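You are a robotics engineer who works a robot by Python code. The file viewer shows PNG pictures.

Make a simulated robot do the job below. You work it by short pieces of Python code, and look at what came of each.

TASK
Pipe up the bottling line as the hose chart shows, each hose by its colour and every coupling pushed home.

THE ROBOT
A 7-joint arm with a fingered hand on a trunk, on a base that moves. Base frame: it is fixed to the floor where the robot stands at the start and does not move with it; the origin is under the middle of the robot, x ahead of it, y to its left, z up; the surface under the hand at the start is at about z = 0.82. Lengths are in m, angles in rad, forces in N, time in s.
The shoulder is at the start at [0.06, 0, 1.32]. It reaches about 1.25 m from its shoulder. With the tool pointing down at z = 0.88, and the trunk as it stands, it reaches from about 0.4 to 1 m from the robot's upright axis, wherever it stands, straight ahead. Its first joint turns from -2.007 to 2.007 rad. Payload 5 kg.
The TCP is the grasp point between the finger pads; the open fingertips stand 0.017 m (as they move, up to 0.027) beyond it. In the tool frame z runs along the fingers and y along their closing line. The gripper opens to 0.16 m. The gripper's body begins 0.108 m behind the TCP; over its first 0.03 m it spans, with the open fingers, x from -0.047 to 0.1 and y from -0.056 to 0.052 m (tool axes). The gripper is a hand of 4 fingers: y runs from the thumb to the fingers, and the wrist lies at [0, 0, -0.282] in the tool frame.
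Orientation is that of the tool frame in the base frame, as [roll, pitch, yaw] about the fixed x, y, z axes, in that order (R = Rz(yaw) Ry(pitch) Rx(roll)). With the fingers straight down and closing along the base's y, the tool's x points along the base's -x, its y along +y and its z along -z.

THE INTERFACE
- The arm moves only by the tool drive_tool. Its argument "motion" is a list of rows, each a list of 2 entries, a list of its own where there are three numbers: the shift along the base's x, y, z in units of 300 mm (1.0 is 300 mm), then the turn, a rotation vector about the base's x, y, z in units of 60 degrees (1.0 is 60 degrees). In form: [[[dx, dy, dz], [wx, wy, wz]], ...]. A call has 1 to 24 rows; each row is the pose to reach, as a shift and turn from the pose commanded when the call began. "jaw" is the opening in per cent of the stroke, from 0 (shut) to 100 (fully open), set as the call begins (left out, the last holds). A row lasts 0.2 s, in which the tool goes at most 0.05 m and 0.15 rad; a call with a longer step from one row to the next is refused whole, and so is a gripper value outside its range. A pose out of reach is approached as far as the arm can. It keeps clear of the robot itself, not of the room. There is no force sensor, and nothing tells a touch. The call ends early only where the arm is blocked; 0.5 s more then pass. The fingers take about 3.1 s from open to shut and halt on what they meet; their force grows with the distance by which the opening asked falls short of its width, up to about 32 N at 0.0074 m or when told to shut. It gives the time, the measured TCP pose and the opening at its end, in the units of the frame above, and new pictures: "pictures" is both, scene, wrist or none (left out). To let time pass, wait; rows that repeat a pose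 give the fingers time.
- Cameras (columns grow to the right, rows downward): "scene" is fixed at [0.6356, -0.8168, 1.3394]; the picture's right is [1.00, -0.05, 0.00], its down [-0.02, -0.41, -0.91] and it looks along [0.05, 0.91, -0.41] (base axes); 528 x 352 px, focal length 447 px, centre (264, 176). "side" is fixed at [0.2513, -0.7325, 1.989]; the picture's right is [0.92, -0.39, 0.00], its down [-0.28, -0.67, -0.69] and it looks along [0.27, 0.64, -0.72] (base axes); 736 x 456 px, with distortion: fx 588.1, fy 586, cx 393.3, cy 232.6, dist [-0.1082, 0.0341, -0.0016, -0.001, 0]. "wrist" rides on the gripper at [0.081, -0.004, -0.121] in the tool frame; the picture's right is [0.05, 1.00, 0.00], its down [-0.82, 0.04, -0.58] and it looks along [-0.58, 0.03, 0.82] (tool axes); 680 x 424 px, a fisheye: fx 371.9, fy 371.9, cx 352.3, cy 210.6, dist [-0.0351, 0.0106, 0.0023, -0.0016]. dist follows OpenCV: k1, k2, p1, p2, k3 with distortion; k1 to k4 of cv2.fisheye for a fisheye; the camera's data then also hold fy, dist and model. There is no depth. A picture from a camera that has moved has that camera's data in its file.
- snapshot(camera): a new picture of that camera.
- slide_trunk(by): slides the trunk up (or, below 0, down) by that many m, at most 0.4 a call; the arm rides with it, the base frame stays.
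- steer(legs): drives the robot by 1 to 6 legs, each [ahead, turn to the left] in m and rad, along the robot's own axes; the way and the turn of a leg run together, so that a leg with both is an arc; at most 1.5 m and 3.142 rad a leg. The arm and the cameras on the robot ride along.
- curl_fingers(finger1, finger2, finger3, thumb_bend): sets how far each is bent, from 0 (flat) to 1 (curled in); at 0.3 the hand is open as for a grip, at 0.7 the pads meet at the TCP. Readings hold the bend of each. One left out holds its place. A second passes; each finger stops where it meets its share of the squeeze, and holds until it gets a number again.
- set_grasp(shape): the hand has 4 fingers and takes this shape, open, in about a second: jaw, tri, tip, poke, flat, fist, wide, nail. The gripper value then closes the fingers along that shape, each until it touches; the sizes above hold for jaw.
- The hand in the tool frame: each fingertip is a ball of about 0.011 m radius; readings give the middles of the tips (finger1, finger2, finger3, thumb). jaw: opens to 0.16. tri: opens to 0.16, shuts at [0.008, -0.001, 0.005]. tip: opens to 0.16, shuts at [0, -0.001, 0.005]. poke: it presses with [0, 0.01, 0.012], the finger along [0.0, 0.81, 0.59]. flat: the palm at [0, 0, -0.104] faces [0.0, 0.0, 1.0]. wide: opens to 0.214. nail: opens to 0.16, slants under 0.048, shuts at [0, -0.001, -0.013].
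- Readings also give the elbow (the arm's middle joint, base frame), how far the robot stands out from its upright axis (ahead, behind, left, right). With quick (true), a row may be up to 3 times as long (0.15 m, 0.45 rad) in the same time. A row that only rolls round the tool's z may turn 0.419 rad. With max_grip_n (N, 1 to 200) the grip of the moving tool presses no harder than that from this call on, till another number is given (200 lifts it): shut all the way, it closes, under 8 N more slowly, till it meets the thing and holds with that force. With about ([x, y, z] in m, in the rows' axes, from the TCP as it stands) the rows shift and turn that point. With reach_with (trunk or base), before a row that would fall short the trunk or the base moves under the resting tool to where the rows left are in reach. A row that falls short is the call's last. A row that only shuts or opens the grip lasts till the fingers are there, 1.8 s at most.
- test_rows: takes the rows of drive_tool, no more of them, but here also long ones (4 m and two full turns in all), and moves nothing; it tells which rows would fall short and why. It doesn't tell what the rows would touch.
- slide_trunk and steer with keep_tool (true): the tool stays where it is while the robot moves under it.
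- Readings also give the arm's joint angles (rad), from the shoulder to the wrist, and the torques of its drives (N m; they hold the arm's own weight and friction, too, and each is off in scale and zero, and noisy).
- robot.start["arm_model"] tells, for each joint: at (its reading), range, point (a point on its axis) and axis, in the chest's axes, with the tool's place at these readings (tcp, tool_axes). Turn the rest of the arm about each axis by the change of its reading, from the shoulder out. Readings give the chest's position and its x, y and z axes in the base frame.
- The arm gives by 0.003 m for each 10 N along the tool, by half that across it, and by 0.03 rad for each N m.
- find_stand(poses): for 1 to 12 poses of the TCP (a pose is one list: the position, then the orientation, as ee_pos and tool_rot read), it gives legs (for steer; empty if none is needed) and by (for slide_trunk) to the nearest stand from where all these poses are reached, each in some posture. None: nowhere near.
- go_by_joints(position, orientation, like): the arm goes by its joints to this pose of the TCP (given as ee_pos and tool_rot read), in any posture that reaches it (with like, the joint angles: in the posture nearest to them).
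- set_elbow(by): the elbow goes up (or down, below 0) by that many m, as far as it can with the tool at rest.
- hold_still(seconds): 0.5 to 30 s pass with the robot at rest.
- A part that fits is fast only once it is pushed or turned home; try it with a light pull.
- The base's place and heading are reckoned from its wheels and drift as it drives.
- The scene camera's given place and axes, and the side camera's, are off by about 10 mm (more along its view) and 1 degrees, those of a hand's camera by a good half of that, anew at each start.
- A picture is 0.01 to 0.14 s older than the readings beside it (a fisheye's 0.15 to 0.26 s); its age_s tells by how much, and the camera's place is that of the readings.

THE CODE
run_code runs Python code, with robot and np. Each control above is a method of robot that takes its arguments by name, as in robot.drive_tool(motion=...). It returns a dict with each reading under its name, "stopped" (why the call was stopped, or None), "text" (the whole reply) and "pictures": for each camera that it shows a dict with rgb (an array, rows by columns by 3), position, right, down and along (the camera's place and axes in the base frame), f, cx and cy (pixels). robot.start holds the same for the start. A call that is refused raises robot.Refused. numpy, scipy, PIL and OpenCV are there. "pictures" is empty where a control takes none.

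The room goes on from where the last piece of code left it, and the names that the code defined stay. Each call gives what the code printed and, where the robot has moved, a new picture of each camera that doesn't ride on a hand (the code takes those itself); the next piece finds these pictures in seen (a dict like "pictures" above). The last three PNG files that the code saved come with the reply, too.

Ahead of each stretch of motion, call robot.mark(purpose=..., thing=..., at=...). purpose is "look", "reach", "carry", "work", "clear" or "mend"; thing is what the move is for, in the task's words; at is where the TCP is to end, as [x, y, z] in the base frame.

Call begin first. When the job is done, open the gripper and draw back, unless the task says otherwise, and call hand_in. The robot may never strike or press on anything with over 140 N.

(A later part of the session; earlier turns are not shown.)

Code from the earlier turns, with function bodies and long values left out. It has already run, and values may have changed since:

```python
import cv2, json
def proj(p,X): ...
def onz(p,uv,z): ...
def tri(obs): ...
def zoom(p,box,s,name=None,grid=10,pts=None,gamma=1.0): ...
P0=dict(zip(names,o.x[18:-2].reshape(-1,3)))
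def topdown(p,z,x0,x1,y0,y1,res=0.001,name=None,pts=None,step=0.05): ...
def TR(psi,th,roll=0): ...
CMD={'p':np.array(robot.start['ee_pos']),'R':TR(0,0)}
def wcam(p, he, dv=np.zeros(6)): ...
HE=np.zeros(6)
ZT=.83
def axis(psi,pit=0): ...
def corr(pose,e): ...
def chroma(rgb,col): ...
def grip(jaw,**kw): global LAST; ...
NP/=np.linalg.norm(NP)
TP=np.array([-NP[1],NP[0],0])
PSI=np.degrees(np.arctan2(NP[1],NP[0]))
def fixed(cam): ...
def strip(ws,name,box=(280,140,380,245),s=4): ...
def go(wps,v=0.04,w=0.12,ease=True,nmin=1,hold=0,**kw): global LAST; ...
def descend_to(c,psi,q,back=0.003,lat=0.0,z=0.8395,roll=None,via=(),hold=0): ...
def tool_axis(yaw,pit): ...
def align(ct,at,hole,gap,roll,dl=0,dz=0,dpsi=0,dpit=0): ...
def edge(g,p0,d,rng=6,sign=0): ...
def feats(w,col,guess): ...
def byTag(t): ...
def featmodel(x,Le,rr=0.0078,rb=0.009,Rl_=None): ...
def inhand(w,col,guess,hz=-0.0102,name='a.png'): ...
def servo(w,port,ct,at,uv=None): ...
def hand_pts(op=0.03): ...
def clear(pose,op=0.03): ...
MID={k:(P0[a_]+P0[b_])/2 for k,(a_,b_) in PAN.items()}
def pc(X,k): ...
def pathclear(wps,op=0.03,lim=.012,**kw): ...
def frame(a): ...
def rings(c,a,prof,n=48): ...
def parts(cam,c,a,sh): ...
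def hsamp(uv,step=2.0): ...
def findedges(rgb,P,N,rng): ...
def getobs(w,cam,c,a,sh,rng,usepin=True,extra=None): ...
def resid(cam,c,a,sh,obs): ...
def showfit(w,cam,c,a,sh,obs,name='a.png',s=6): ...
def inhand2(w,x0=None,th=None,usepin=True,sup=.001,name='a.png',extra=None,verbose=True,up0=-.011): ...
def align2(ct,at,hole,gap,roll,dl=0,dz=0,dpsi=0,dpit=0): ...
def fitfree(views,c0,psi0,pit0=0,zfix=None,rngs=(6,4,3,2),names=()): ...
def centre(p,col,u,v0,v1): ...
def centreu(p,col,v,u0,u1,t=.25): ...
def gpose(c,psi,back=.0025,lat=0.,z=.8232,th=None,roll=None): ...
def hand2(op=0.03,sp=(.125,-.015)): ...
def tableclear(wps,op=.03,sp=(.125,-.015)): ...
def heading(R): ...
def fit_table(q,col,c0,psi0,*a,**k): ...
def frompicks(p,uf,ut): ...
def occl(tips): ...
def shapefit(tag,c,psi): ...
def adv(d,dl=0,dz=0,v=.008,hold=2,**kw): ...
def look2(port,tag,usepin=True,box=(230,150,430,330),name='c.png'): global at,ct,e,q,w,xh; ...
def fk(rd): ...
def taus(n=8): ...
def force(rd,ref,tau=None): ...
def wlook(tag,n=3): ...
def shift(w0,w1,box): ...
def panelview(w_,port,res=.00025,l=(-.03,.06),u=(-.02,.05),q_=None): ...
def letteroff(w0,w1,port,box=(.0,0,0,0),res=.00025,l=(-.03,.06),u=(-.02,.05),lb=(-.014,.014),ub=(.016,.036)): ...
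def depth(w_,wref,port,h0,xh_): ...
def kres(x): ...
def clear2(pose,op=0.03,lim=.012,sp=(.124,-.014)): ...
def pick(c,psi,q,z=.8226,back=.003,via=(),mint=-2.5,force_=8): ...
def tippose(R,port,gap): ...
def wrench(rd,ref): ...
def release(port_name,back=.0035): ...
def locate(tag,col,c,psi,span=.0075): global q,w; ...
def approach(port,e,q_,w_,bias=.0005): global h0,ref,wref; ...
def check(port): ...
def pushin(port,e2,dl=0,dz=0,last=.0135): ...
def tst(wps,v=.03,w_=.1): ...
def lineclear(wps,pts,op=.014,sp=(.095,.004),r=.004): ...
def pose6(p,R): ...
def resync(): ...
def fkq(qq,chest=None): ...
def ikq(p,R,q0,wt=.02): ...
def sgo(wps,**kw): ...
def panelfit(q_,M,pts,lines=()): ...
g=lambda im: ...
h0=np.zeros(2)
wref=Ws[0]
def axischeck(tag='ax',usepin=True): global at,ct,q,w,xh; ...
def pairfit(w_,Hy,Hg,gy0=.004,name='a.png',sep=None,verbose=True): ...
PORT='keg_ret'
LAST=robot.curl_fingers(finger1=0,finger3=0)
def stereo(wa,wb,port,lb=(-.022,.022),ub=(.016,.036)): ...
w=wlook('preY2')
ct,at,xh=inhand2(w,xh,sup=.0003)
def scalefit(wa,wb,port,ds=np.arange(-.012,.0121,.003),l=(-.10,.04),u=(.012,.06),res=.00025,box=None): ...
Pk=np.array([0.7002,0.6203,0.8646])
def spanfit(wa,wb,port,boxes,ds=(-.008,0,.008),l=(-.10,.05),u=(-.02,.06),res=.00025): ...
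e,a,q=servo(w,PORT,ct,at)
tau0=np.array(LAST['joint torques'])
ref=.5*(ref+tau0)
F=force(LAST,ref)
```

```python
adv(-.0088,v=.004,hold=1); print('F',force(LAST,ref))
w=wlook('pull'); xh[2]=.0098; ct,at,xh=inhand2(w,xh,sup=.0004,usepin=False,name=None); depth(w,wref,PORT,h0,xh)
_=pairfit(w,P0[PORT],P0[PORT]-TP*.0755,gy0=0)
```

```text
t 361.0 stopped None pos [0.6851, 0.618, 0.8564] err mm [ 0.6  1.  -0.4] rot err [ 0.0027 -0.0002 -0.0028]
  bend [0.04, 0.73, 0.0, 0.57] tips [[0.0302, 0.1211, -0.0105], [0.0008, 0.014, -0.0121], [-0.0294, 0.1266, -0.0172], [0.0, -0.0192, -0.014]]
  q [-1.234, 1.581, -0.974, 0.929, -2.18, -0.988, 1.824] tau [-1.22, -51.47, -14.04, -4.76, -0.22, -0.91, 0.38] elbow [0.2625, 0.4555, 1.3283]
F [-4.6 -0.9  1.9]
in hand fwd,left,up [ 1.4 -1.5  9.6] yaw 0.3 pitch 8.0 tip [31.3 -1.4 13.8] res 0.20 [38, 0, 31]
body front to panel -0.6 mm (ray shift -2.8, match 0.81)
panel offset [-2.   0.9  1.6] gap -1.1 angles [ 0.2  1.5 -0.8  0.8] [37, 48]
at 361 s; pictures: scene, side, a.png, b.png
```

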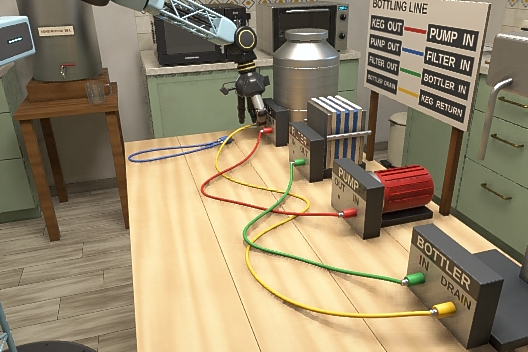

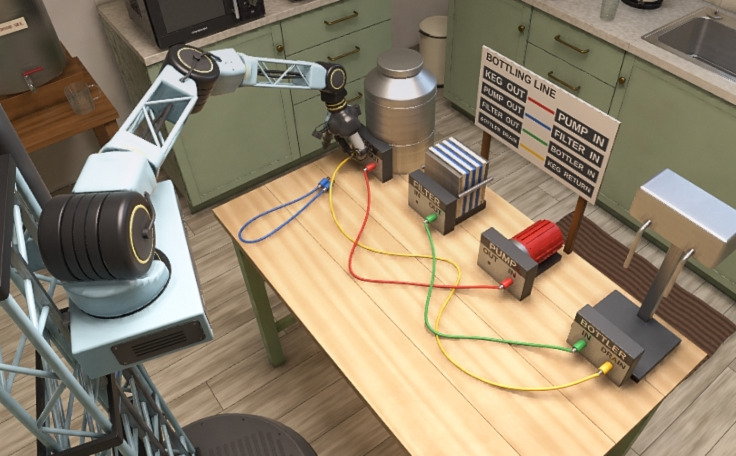

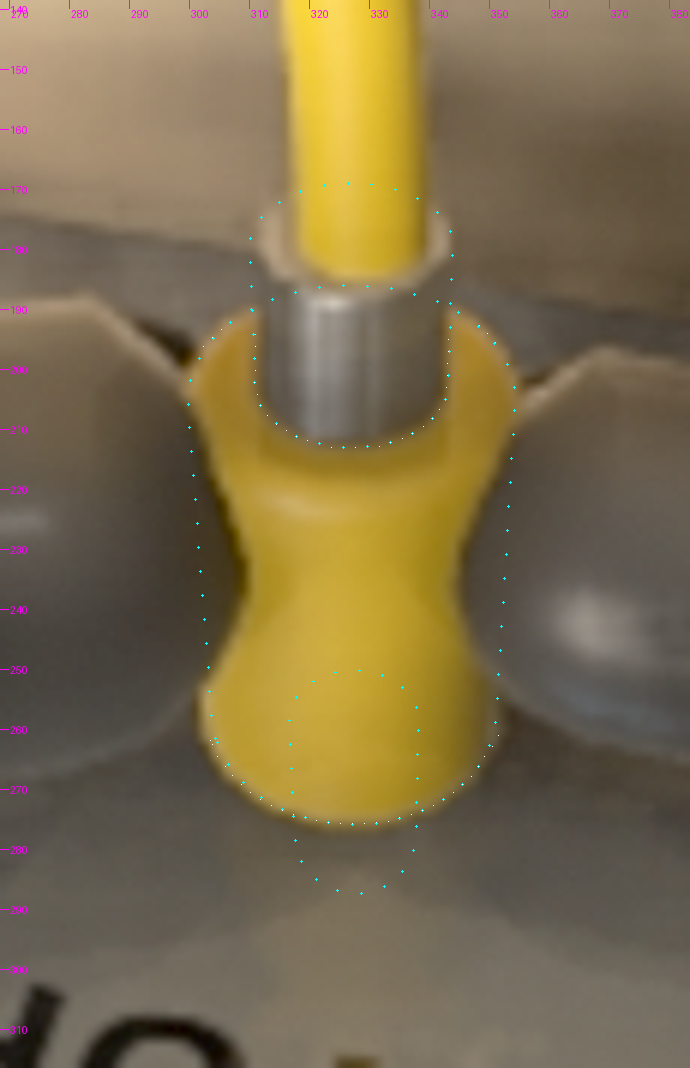

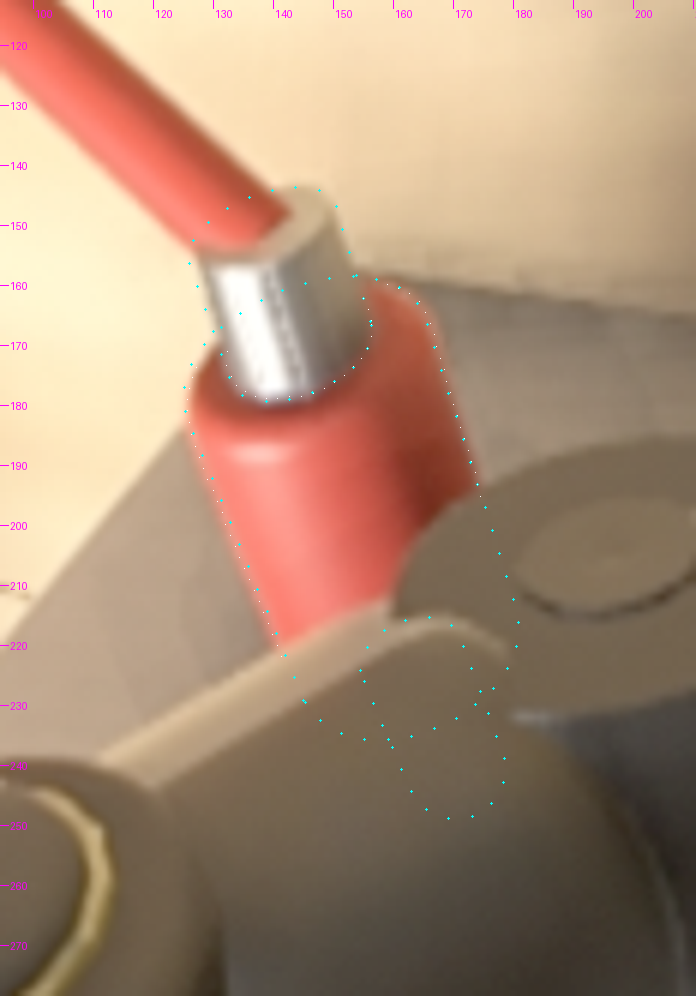

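```python
release('yellow coupling in KEG RETURN',back=-.001)
p0_=CMD['p'].copy(); R0_=CMD['R'].copy()
robot.mark(purpose='reach',thing='blue hose, first end',at=[0.48,0.51,0.86])
wps=[(p0_-NP*.006+[0,0,.004],R0_),(p0_-NP*.016+[0,0,.034],TR(PSI,9,-5)),(np.array([0.59,0.575,0.905]),TR(26,5,0)),(np.array([0.492,0.518,0.872]),TR(35,3,2))]
sgo(wps,v=.03,w=.1,minc=1,mint=-1.5,hold=1)
w=wlook('aboveBlue'); q=wcam(w,HE); zoom(w,(0,0,680,424),1.6,'a.png',grid=50,gamma=.8)
Sc=fixed('scene'); Sd=fixed('side'); zoom(Sc,(120,90,320,220),5.5,'b.png',grid=20); topdown(Sd,ZT+.006,0.2,0.9,-0.1,0.75,0.0007,'c.png')
```

```text
t 362.1 stopped None pos [0.6859, 0.6174, 0.856] err mm [ 0.5  0.1 -0.8] rot err [-0.0005  0.     -0.0033]
  bend [0.04, 0.7, 0.0, 0.52] tips [[0.0299, 0.1221, -0.0114], [-0.0001, 0.0223, -0.0123], [-0.0296, 0.126, -0.0155], [-0.0001, -0.0268, -0.0136]]
  q [-1.232, 1.583, -0.974, 0.929, -2.18, -0.99, 1.824] tau [-0.72, -51.73, -15.96, -4.53, -0.22, 0.31, 0.08] elbow [0.2625, 0.4555, 1.3283]
t 364.8 stopped None pos [0.492, 0.5175, 0.8721] err mm [ 0.  -0.5  0.1] rot err [ 0.0035 -0.0057  0.0015]
  bend [0.05, 0.68, 0.01, 0.53] tips [[0.0301, 0.1186, -0.0098], [-0.0001, 0.0256, -0.012], [-0.03, 0.1249, -0.0148], [-0.0001, -0.0268, -0.0136]]
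  q [-1.316, 1.166, -0.59, 1.745, -1.92, -0.581, 0.897] tau [-0.78, -42.58, -12.37, -5.78, 0.02, 0.0, 0.24] elbow [0.2076, 0.4526, 1.5216]
at 365 s; pictures: scene, side, a.png, b.png, c.png
```

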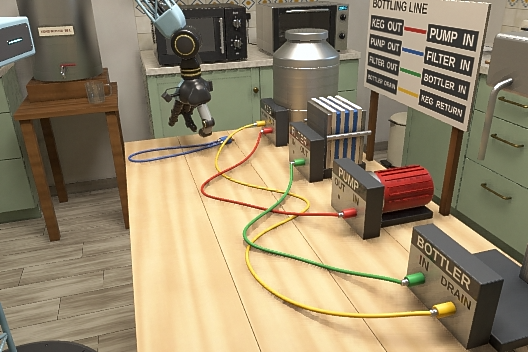

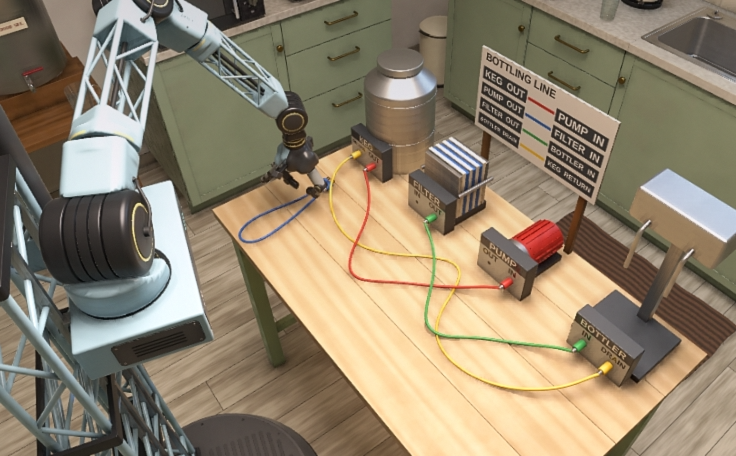

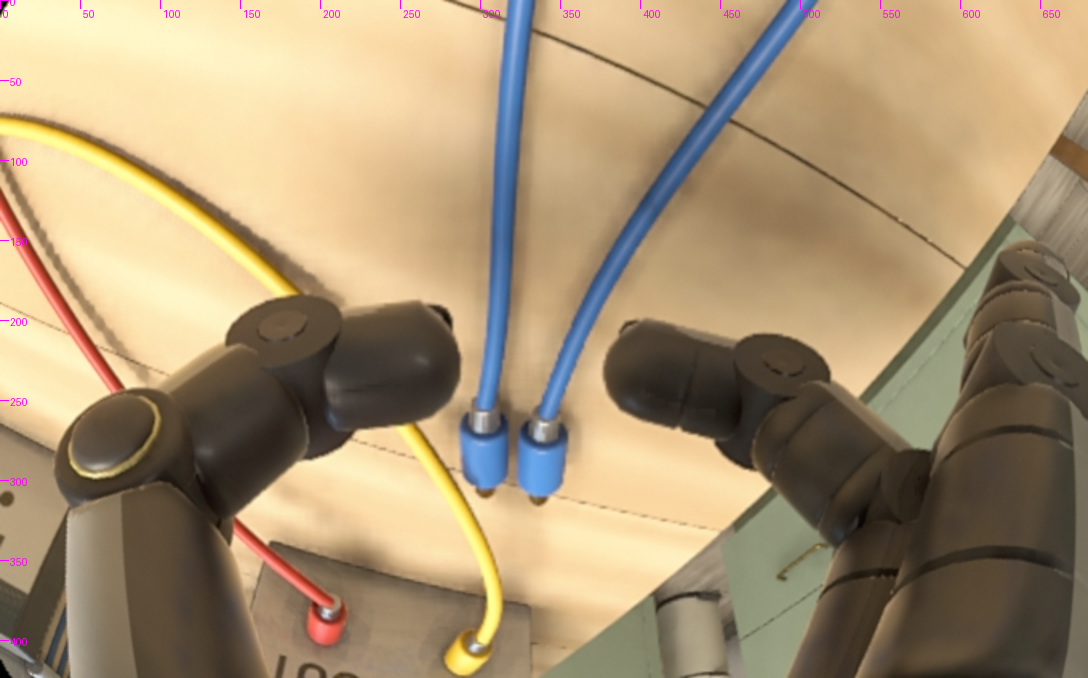

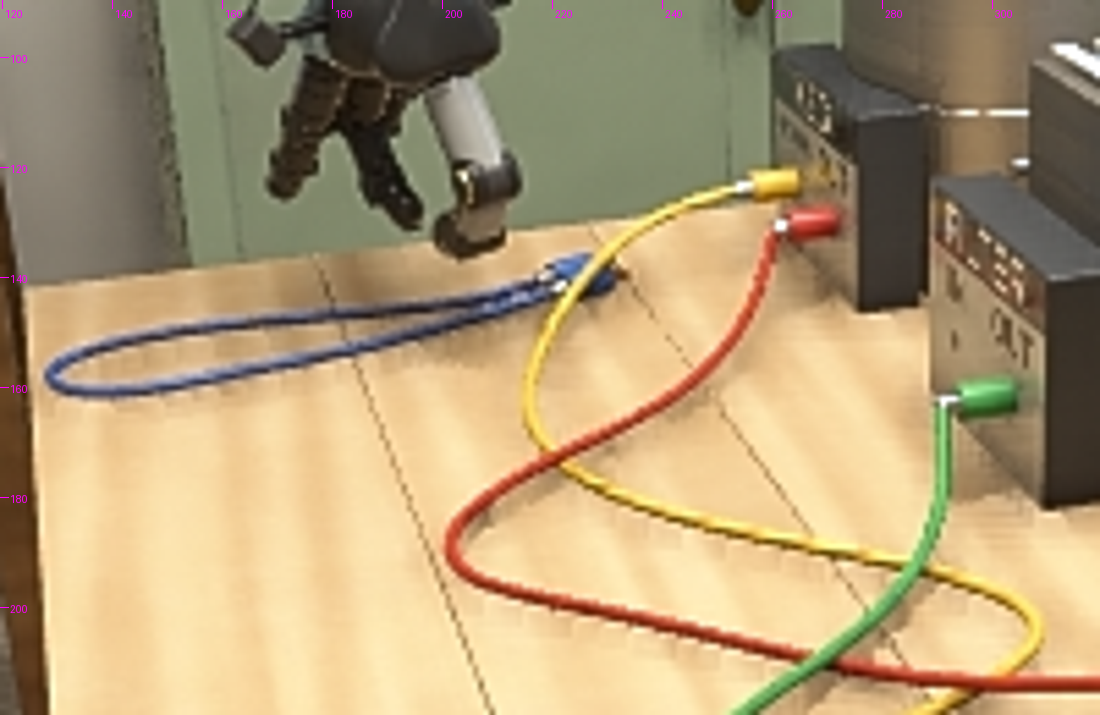

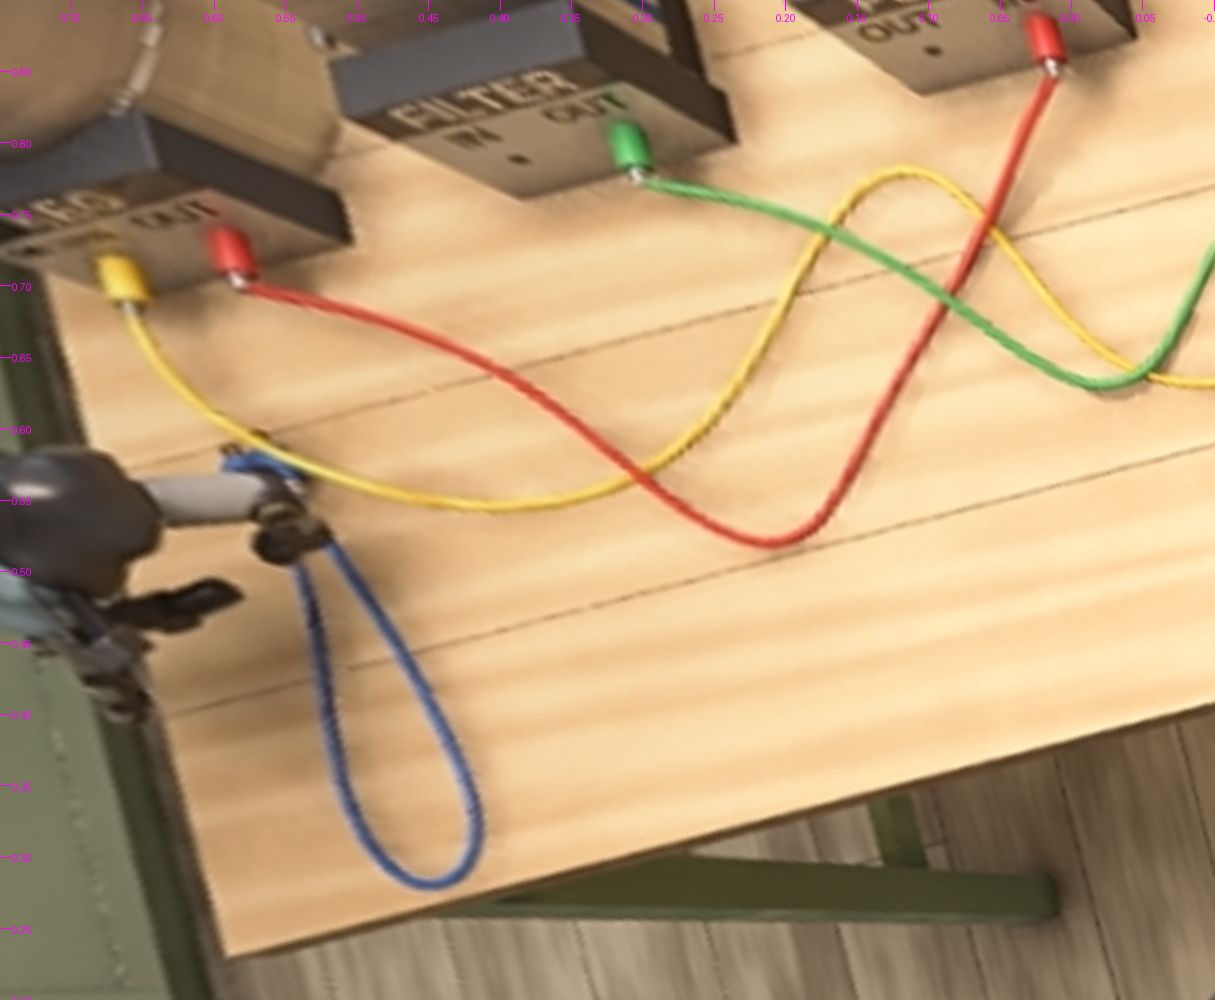

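```python
print(q['tcp'],CMD['p'])
Bs=[];As=[]
for v in (10,40,70,100,130,160,190,220,245):
    b=centreu(w,'blue',v,290,345 if v<200 else 322,t=.1); Bs.append(onz(q,b,ZT+.0035))
    a_=centreu(w,'blue',v,345 if v<200 else 330,530,t=.1); As.append(onz(q,a_,ZT+.0035))
    print(v,np.round(b),np.round(Bs[-1][:2],4),np.round(As[-1][:2],4))
Bs=np.array(Bs); As=np.array(As)
cB,pB,_=frompicks(q,(303,255),(303,307)); cA,pA,_=frompicks(q,(342,262),(336,312))
xB=fitfree([(w,q)],cB,pB,zfix=ZT+.009,names=['a.png']); xA=fitfree([(w,q)],cA,pA,zfix=ZT+.009,names=['b.png']); print(xB,xA)
# yellow hose in 3D from wrist and side camera
def curve3d(pa,uvs,pb,col,zs=np.arange(ZT,ZT+.06,.001),t=.25):
    ch,_=chroma(pb['rgb'],col); ch=cv2.GaussianBlur(ch.astype(np.float32),(0,0),.8); out=[]
    for uv in uvs:
        X=np.array([onz(pa,np.array(uv,float),z) for z in zs]); P=proj(pb,X).astype(np.float32)
        s=cv2.remap(ch,P[:,:1],P[:,1:],cv2.INTER_LINEAR)[:,0]; out.append(X[s.argmax()])
    return np.array(out)
Yl=curve3d(q,[(20,80),(70,98),(120,131),(170,171),(255,268),(280,305),(303,350),(308,385)],Sd,'yellow'); print(np.round(Yl,3))
```

```text
[0.4921 0.5173 0.8713] [0.492 0.518 0.872]
10 [325.  10.] [0.4442 0.4757] [0.3974 0.5283]
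40 [321.  40.] [0.4554 0.4824] [0.4144 0.5306]
70 [318.  70.] [0.4668 0.4894] [0.4313 0.5329]
100 [316. 100.] [0.4788 0.4968] [0.4484 0.5352]
130 [314. 130.] [0.4915 0.5049] [0.4657 0.538 ]
160 [313. 160.] [0.505  0.5137] [0.4836 0.5416]
190 [312. 190.] [0.5201 0.5232] [0.5022 0.5467]
220 [308. 220.] [0.5376 0.5331] [0.5221 0.5535]
245 [305. 245.] [0.5547 0.5419] [0.5401 0.5608]
[ 0.5761  0.5545  0.8294 33.2181  0.023 ] [ 0.5667  0.5749  0.8294 33.6345  0.0416]
[[0.541 0.358 0.842]
 [0.546 0.385 0.826]
 [0.547 0.421 0.826]
 [0.55  0.456 0.829]
 [0.575 0.523 0.838]
 [0.589 0.548 0.844]
 [0.61  0.578 0.855]
 [0.694 0.635 0.836]]
at 365 s; pictures: a.png, b.png
```

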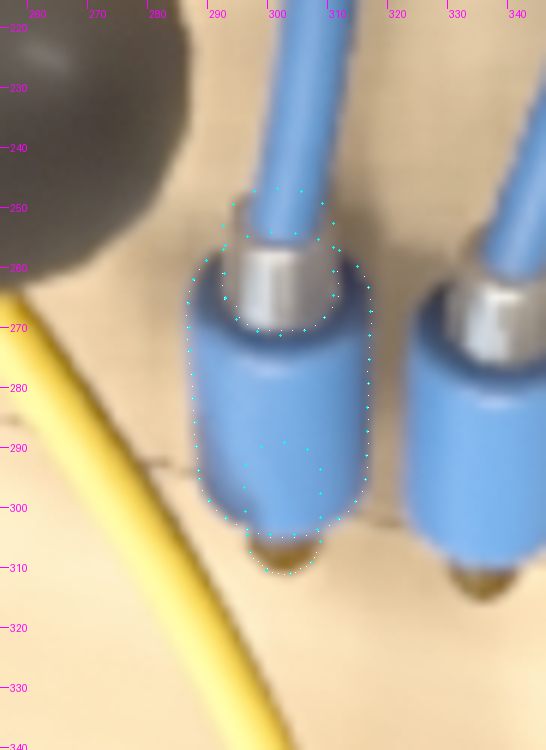

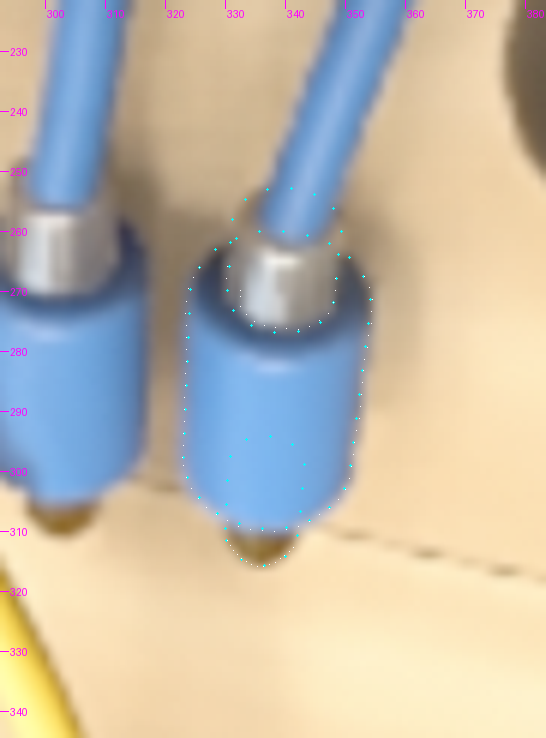

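```python
TH=3; ROLL=2.5; pt=np.array([0.4995,0.5101]); psi=33.0
robot.mark(purpose='reach',thing='blue hose, first end',at=[0.4995,0.511,0.822])
e_=q['tcp']-CMD['p']; e_[2]=0
p1,R1_=gpose(pt,psi,back=0,z=.842); p2,R2_=gpose(pt,psi,back=0,z=.8222)
sgo([(p1-e_,R1_),(p2-e_,R2_)],v=0.014,hold=1,mint=-2.5,op=.02,jaw=11)
w0=wlook('atB'); zoom(w0,(0,0,680,424),1.6,'b.png',grid=50,gamma=.8)
print(centreu(w0,'blue',170,290,365,t=.1))
```

```text
near: {} table: {'f2': 1.7, 'thumb': -0.4}
t 366.3 stopped None pos [0.4982, 0.5136, 0.8222] err mm [-0.6  0.7  0. ] rot err [ 0.0008 -0.0015 -0.0011]
  bend [0.02, 0.71, 0.01, 0.56] tips [[0.0303, 0.1239, -0.0146], [0.0002, 0.0202, -0.0122], [-0.03, 0.1249, -0.0148], [0.0003, -0.022, -0.0139]]
  q [-1.272, 1.243, -0.546, 1.695, -1.862, -0.552, 0.878] tau [-0.5, -43.79, -11.62, -4.8, 0.13, -0.12, 0.14] elbow [0.2284, 0.4558, 1.4801]
[324.048 170.   ]
at 366 s; pictures: scene, side, b.png
```

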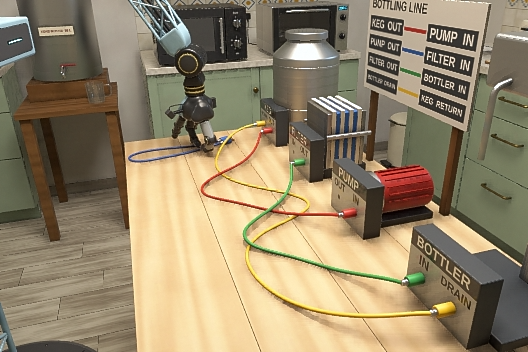

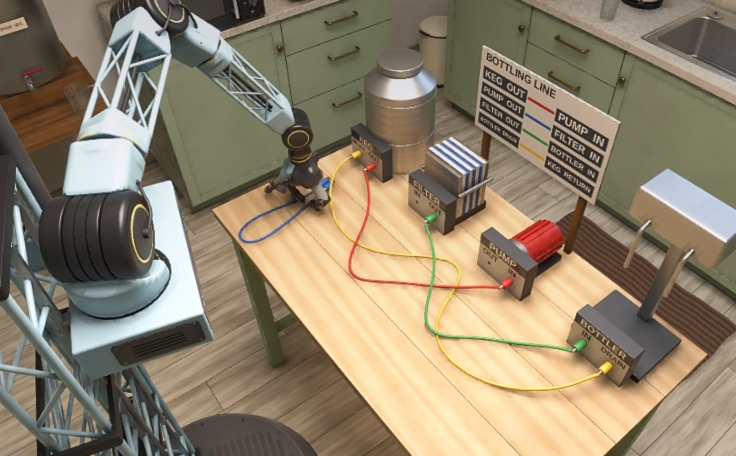

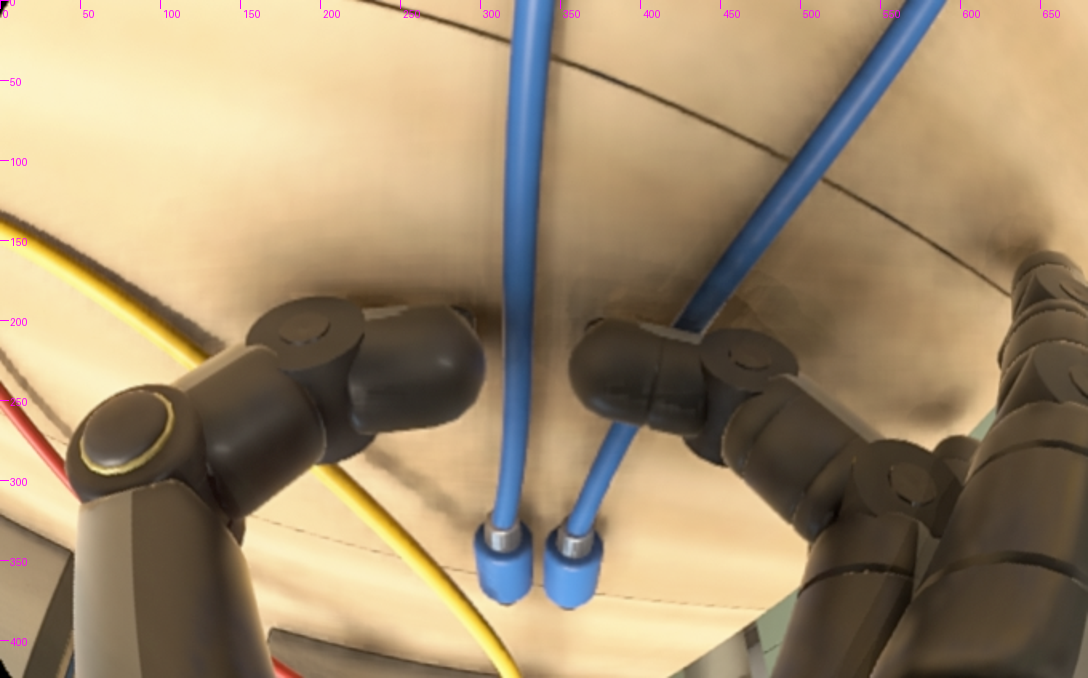

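```python
grip(0,max_grip_n=10)
robot.mark(purpose='carry',thing='blue hose, first end, to a free spot',at=[0.39,0.10,0.838])
p0_=CMD['p'].copy(); a_=axis(psi)
wps=[(p0_+[0,0,.014]-a_*.004,TR(psi,2,6)),(np.array([0.458,0.478,0.850]),TR(30,1,7)),(np.array([0.438,0.440,0.905]),TR(16,-2,6))]
sgo(wps,op=.001,sp=(.095,.004),mint=-12,v=.018,hold=0)
w=wlook('liftB'); q=wcam(w,HE); zoom(w,(0,0,680,424),1.6,'a.png',grid=50,gamma=.8)
Sc=fixed('scene'); Sd=fixed('side'); zoom(Sc,(110,90,310,220),5.5,'b.png',grid=20); zoom(Sd,(200,130,400,290),5.5,'c.png',grid=20)
```

```text
t 367.6 stopped None pos [0.4982, 0.5133, 0.8239] err mm [-0.6  0.4  1.7] rot err [ 0.0019 -0.0032 -0.0011]
  bend [0.02, 0.75, 0.01, 0.62] tips [[0.0303, 0.1239, -0.0146], [-0.0001, 0.0073, -0.0104], [-0.03, 0.1249, -0.0148], [0.0002, -0.0134, -0.0115]]
  q [-1.272, 1.241, -0.546, 1.696, -1.862, -0.552, 0.878] tau [-1.25, -42.7, -10.23, -4.26, 0.1, 0.01, 0.33] elbow [0.2309, 0.4584, 1.481]
  width 0.0
near: {} table: {'f3': 2.4, 'f1': -0.2}
t 370.0 stopped None pos [0.439, 0.4395, 0.9044] err mm [ 1.  -0.5 -0.6] rot err [-0.0005  0.0012 -0.0063]
  bend [0.26, 0.75, 0.27, 0.84] tips [[0.0298, 0.096, 0.0037], [-0.0001, 0.0073, -0.0104], [-0.0302, 0.0952, 0.0042], [-0.0004, -0.0133, -0.0131]]
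  q [-1.269, 1.028, -0.548, 1.993, -1.798, -0.583, 0.976] tau [-0.77, -38.91, -8.6, -4.22, -0.01, -0.35, 0.28] elbow [0.2187, 0.4214, 1.5805]
at 371 s; pictures: scene, side, a.png, b.png, c.png
```

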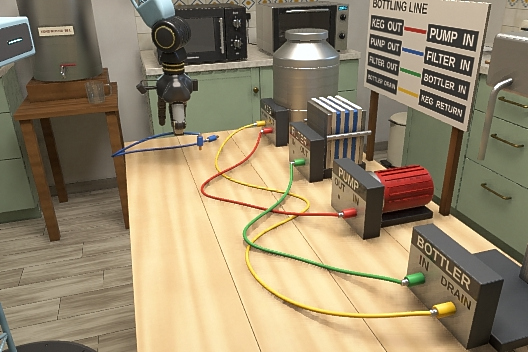

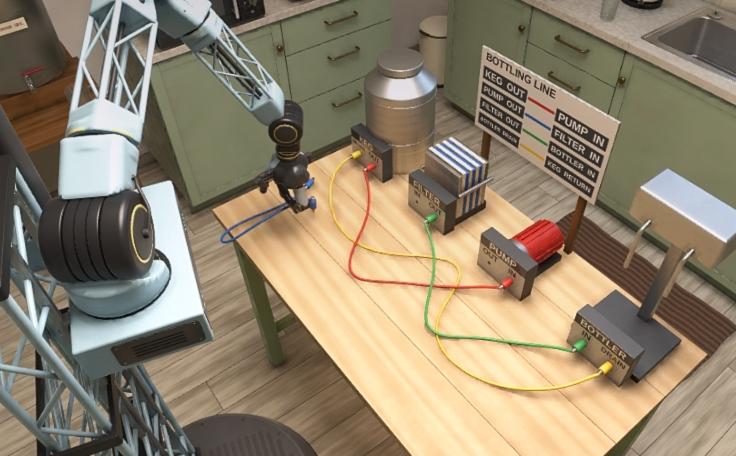

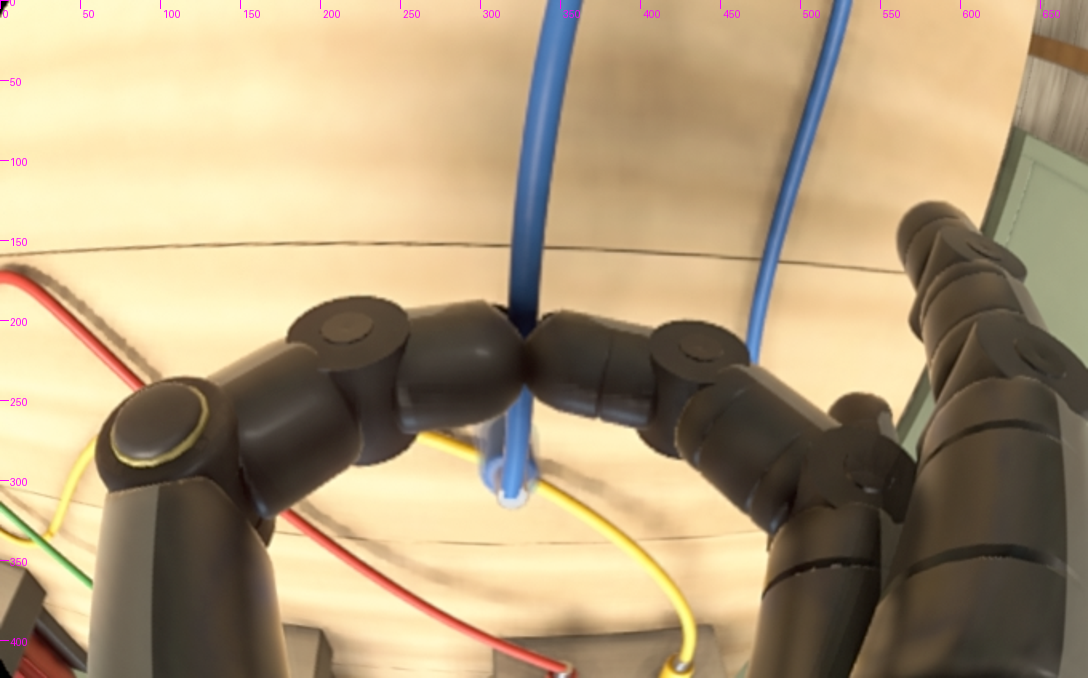

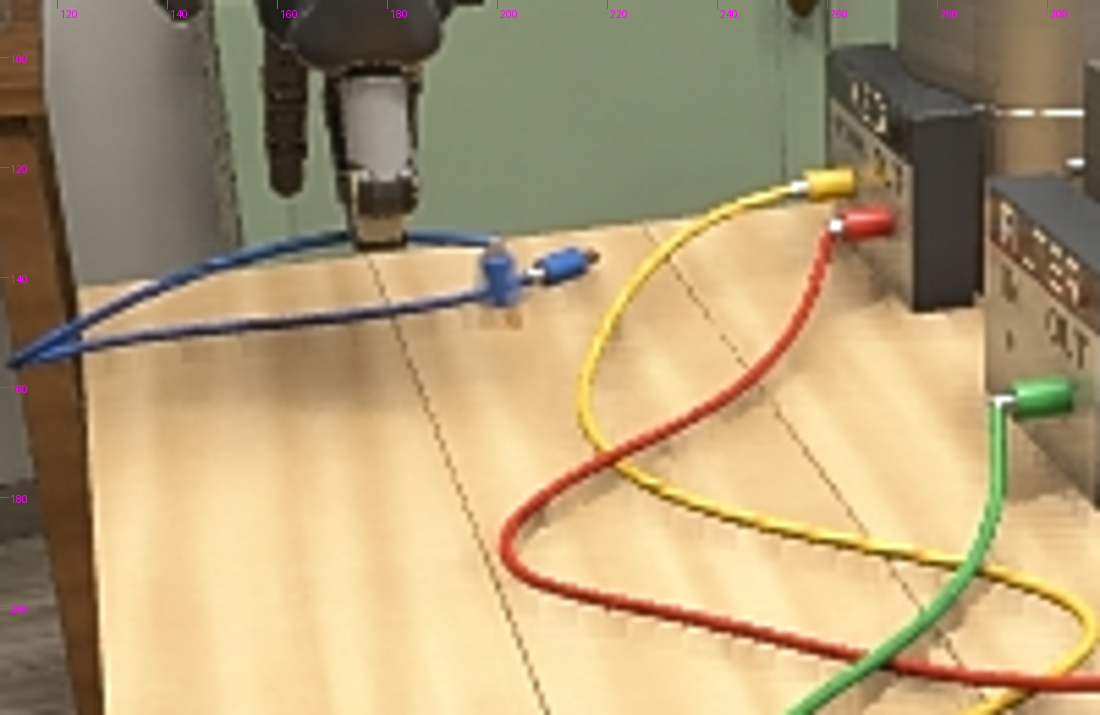

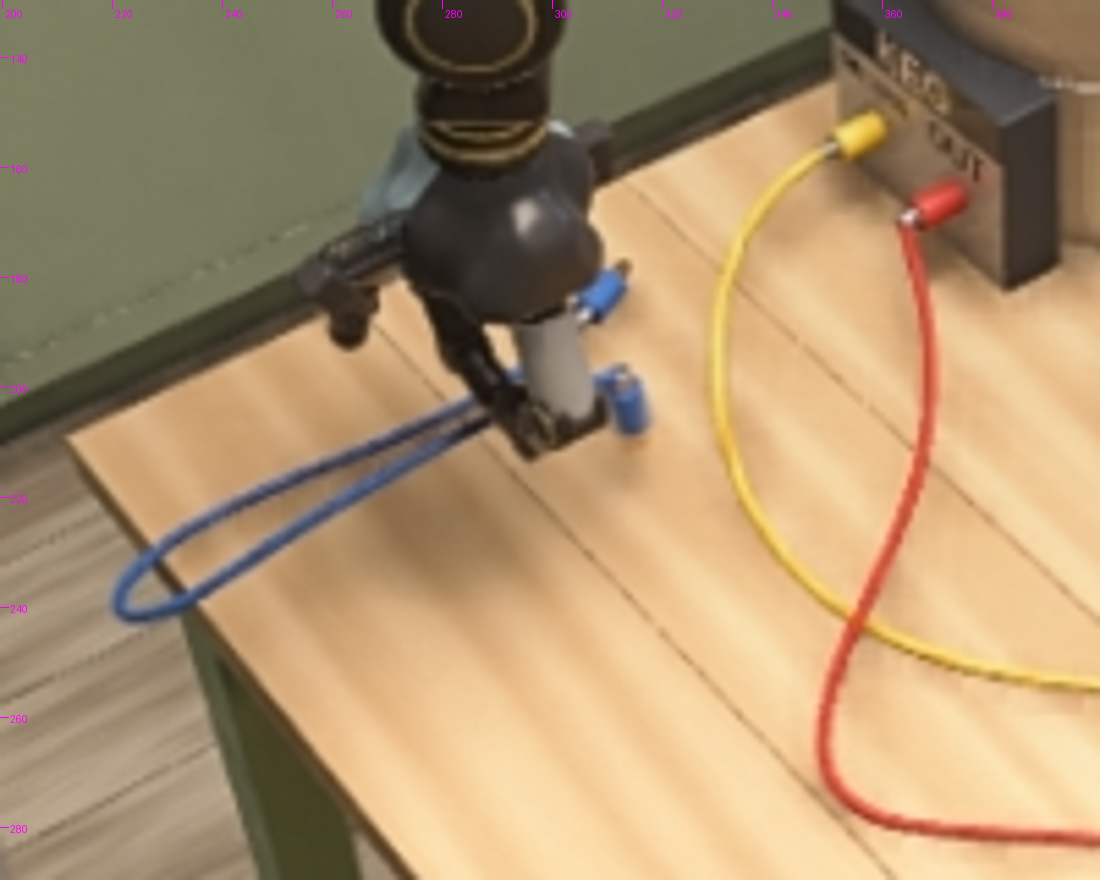

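```python
a_=axis(-60); pt_=np.array([0.4335,0.039,0.0])
wps=[(np.array([0.412,0.36,0.91]),TR(-6,-2,6)),(np.array([0.412,0.22,0.912]),TR(-42,-2,6)),(pt_+[0,0,.895],TR(-60,-1,6))]
lay=[(pt_+[0,0,.872],TR(-60,0,7)),(pt_-a_*.028+[0,0,.860],TR(-60,0,7)),(pt_-a_*.058+[0,0,.838],TR(-60,1,7))]
print(tst(wps+lay))
sgo(wps,op=.001,sp=(.095,.004),v=.028,w=.1,hold=1,turn=100)
w=wlook('carryB'); q=wcam(w,HE); zoom(w,(0,0,680,424),1.6,'a.png',grid=50,gamma=.8)
Sc=fixed('scene'); Sd=fixed('side'); zoom(Sc,(100,100,320,270),5,'b.png',grid=20); zoom(Sd,(200,130,460,400),4,'c.png',grid=20)
```

```text
every row is in reach
t 377.5 stopped None pos [0.434, 0.0385, 0.8956] err mm [ 0.5 -0.5  0.6] rot err [ 0.0014 -0.0071 -0.0013]
  bend [0.26, 0.75, 0.27, 0.84] tips [[0.03, 0.0948, 0.0042], [-0.0001, 0.0073, -0.0104], [-0.0302, 0.0952, 0.0042], [-0.0004, -0.0133, -0.0131]]
  q [-0.784, 1.147, -0.7, 2.485, -0.993, -0.805, 0.817] tau [-0.11, -32.25, -10.99, 1.32, 0.21, -0.17, 0.18] elbow [0.4164, 0.3111, 1.5329]
at 379 s; pictures: scene, side, a.png, b.png, c.png
```

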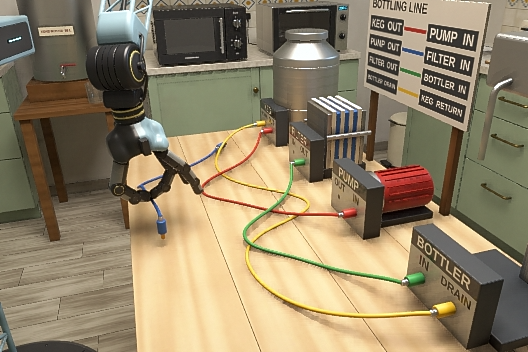

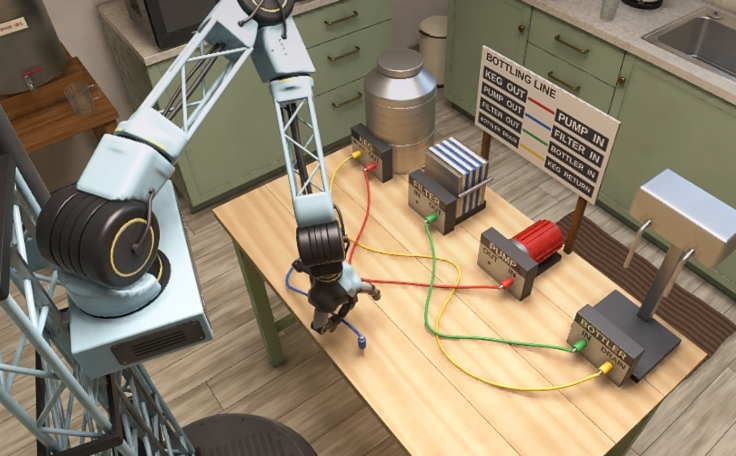

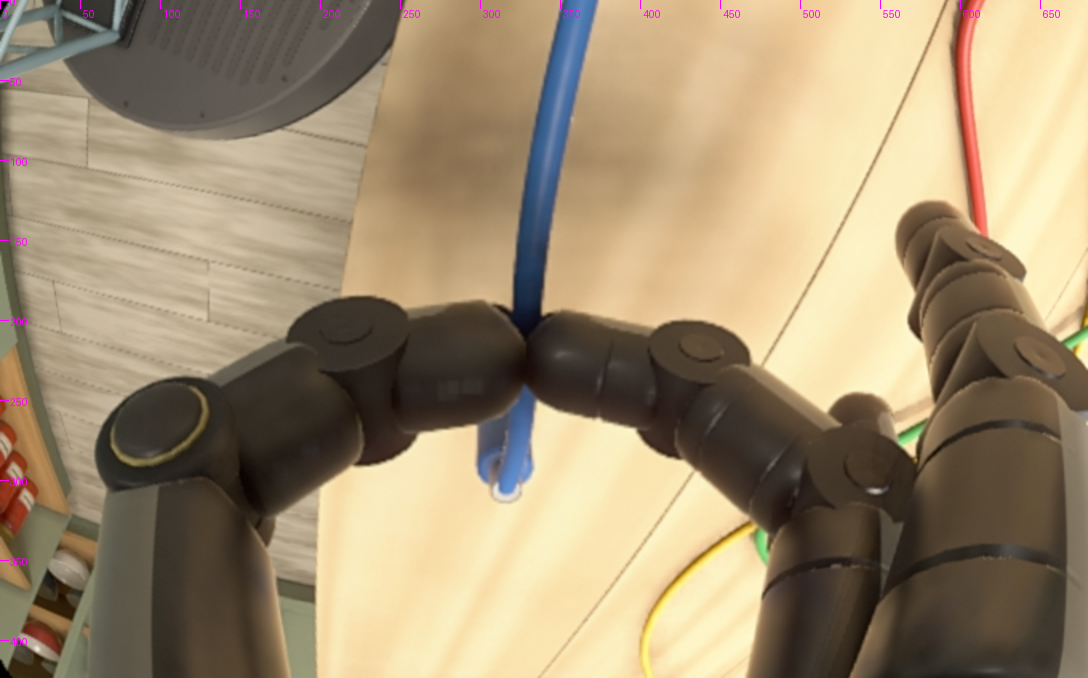

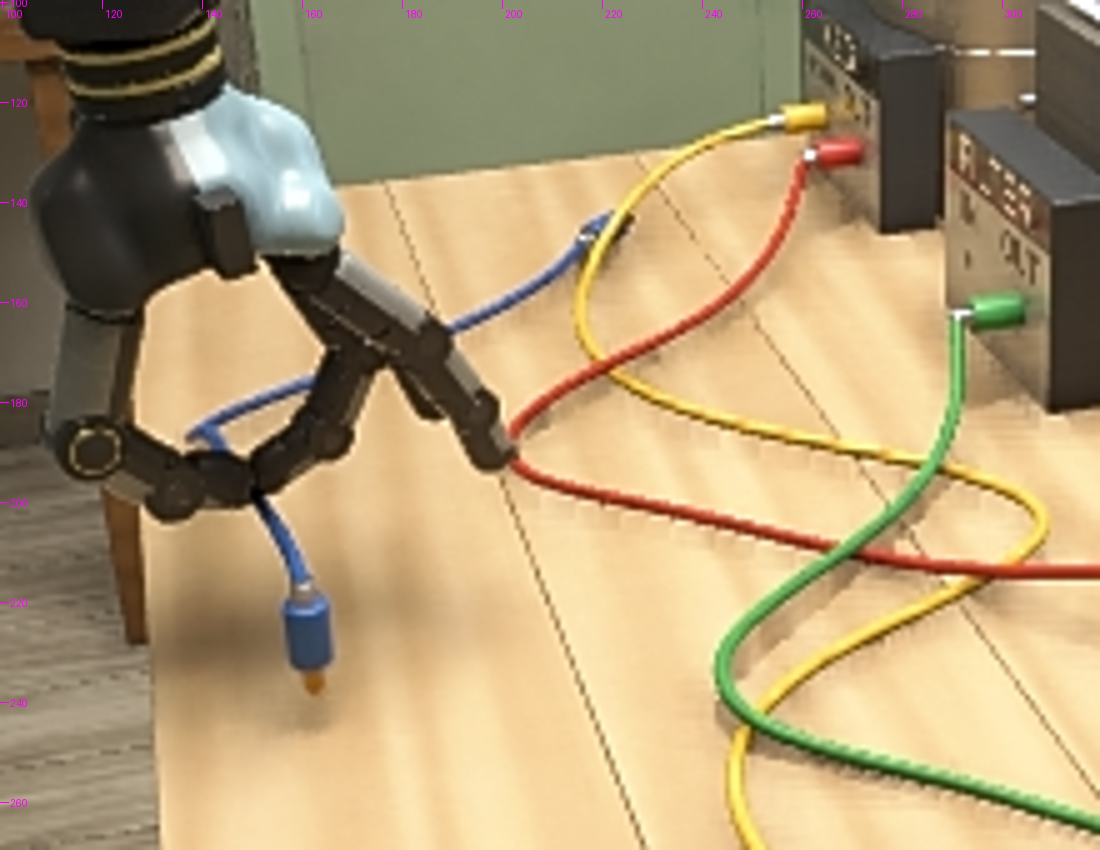

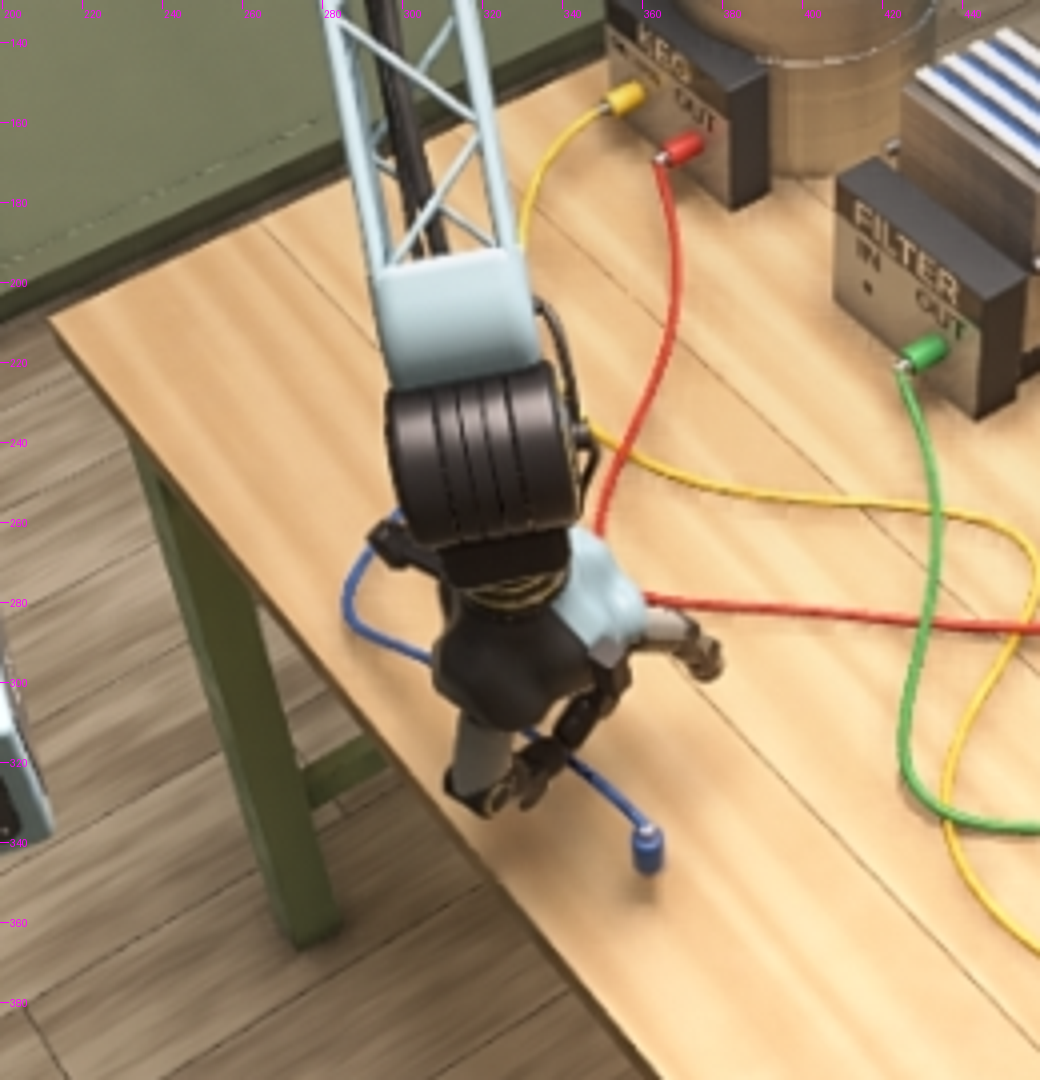

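```python
X,rs=tri([(Sc,np.array([162.5,238])),(Sd,np.array([361.6,349.5]))]); print(X,rs)
dz_=X[2]-ZT; print(dz_)
lay=[(pt_+[0,0,.895-min(max(dz_,.008),.025)-.002],TR(-60,0,7)),(pt_-a_*.028+[0,0,.864],TR(-60,0,7)),(pt_-a_*.058+[0,0,.837],TR(-60,1,7))]
sgo(lay,op=.001,sp=(.095,.004),v=.012,w=.1,hold=1)
w0=wlook('layB'); zoom(w0,(0,0,680,424),1.6,'b.png',grid=50,gamma=.8)
Sc=fixed('scene'); zoom(Sc,(100,100,320,270),5,'c.png',grid=20)
```

```text
[ 0.4598 -0.0242  0.8284] [array([-0.,  0.]), array([ 0., -0.])]
0.008044146519491924
t 383.1 stopped None pos [0.4052, 0.0889, 0.8365] err mm [ 0.7 -0.3 -0.5] rot err [-0.0021 -0.0017  0.0037]
  bend [0.26, 0.75, 0.27, 0.84] tips [[0.03, 0.0948, 0.0042], [-0.0001, 0.0073, -0.0104], [-0.0302, 0.0952, 0.0042], [-0.0004, -0.0133, -0.0131]]
  q [-0.915, 1.26, -0.579, 2.475, -0.726, -0.813, 0.799] tau [-1.06, -33.04, -10.38, 2.0, -0.12, -0.35, 0.29] elbow [0.3814, 0.3719, 1.4725]
at 383 s; pictures: scene, side, b.png, c.png
```

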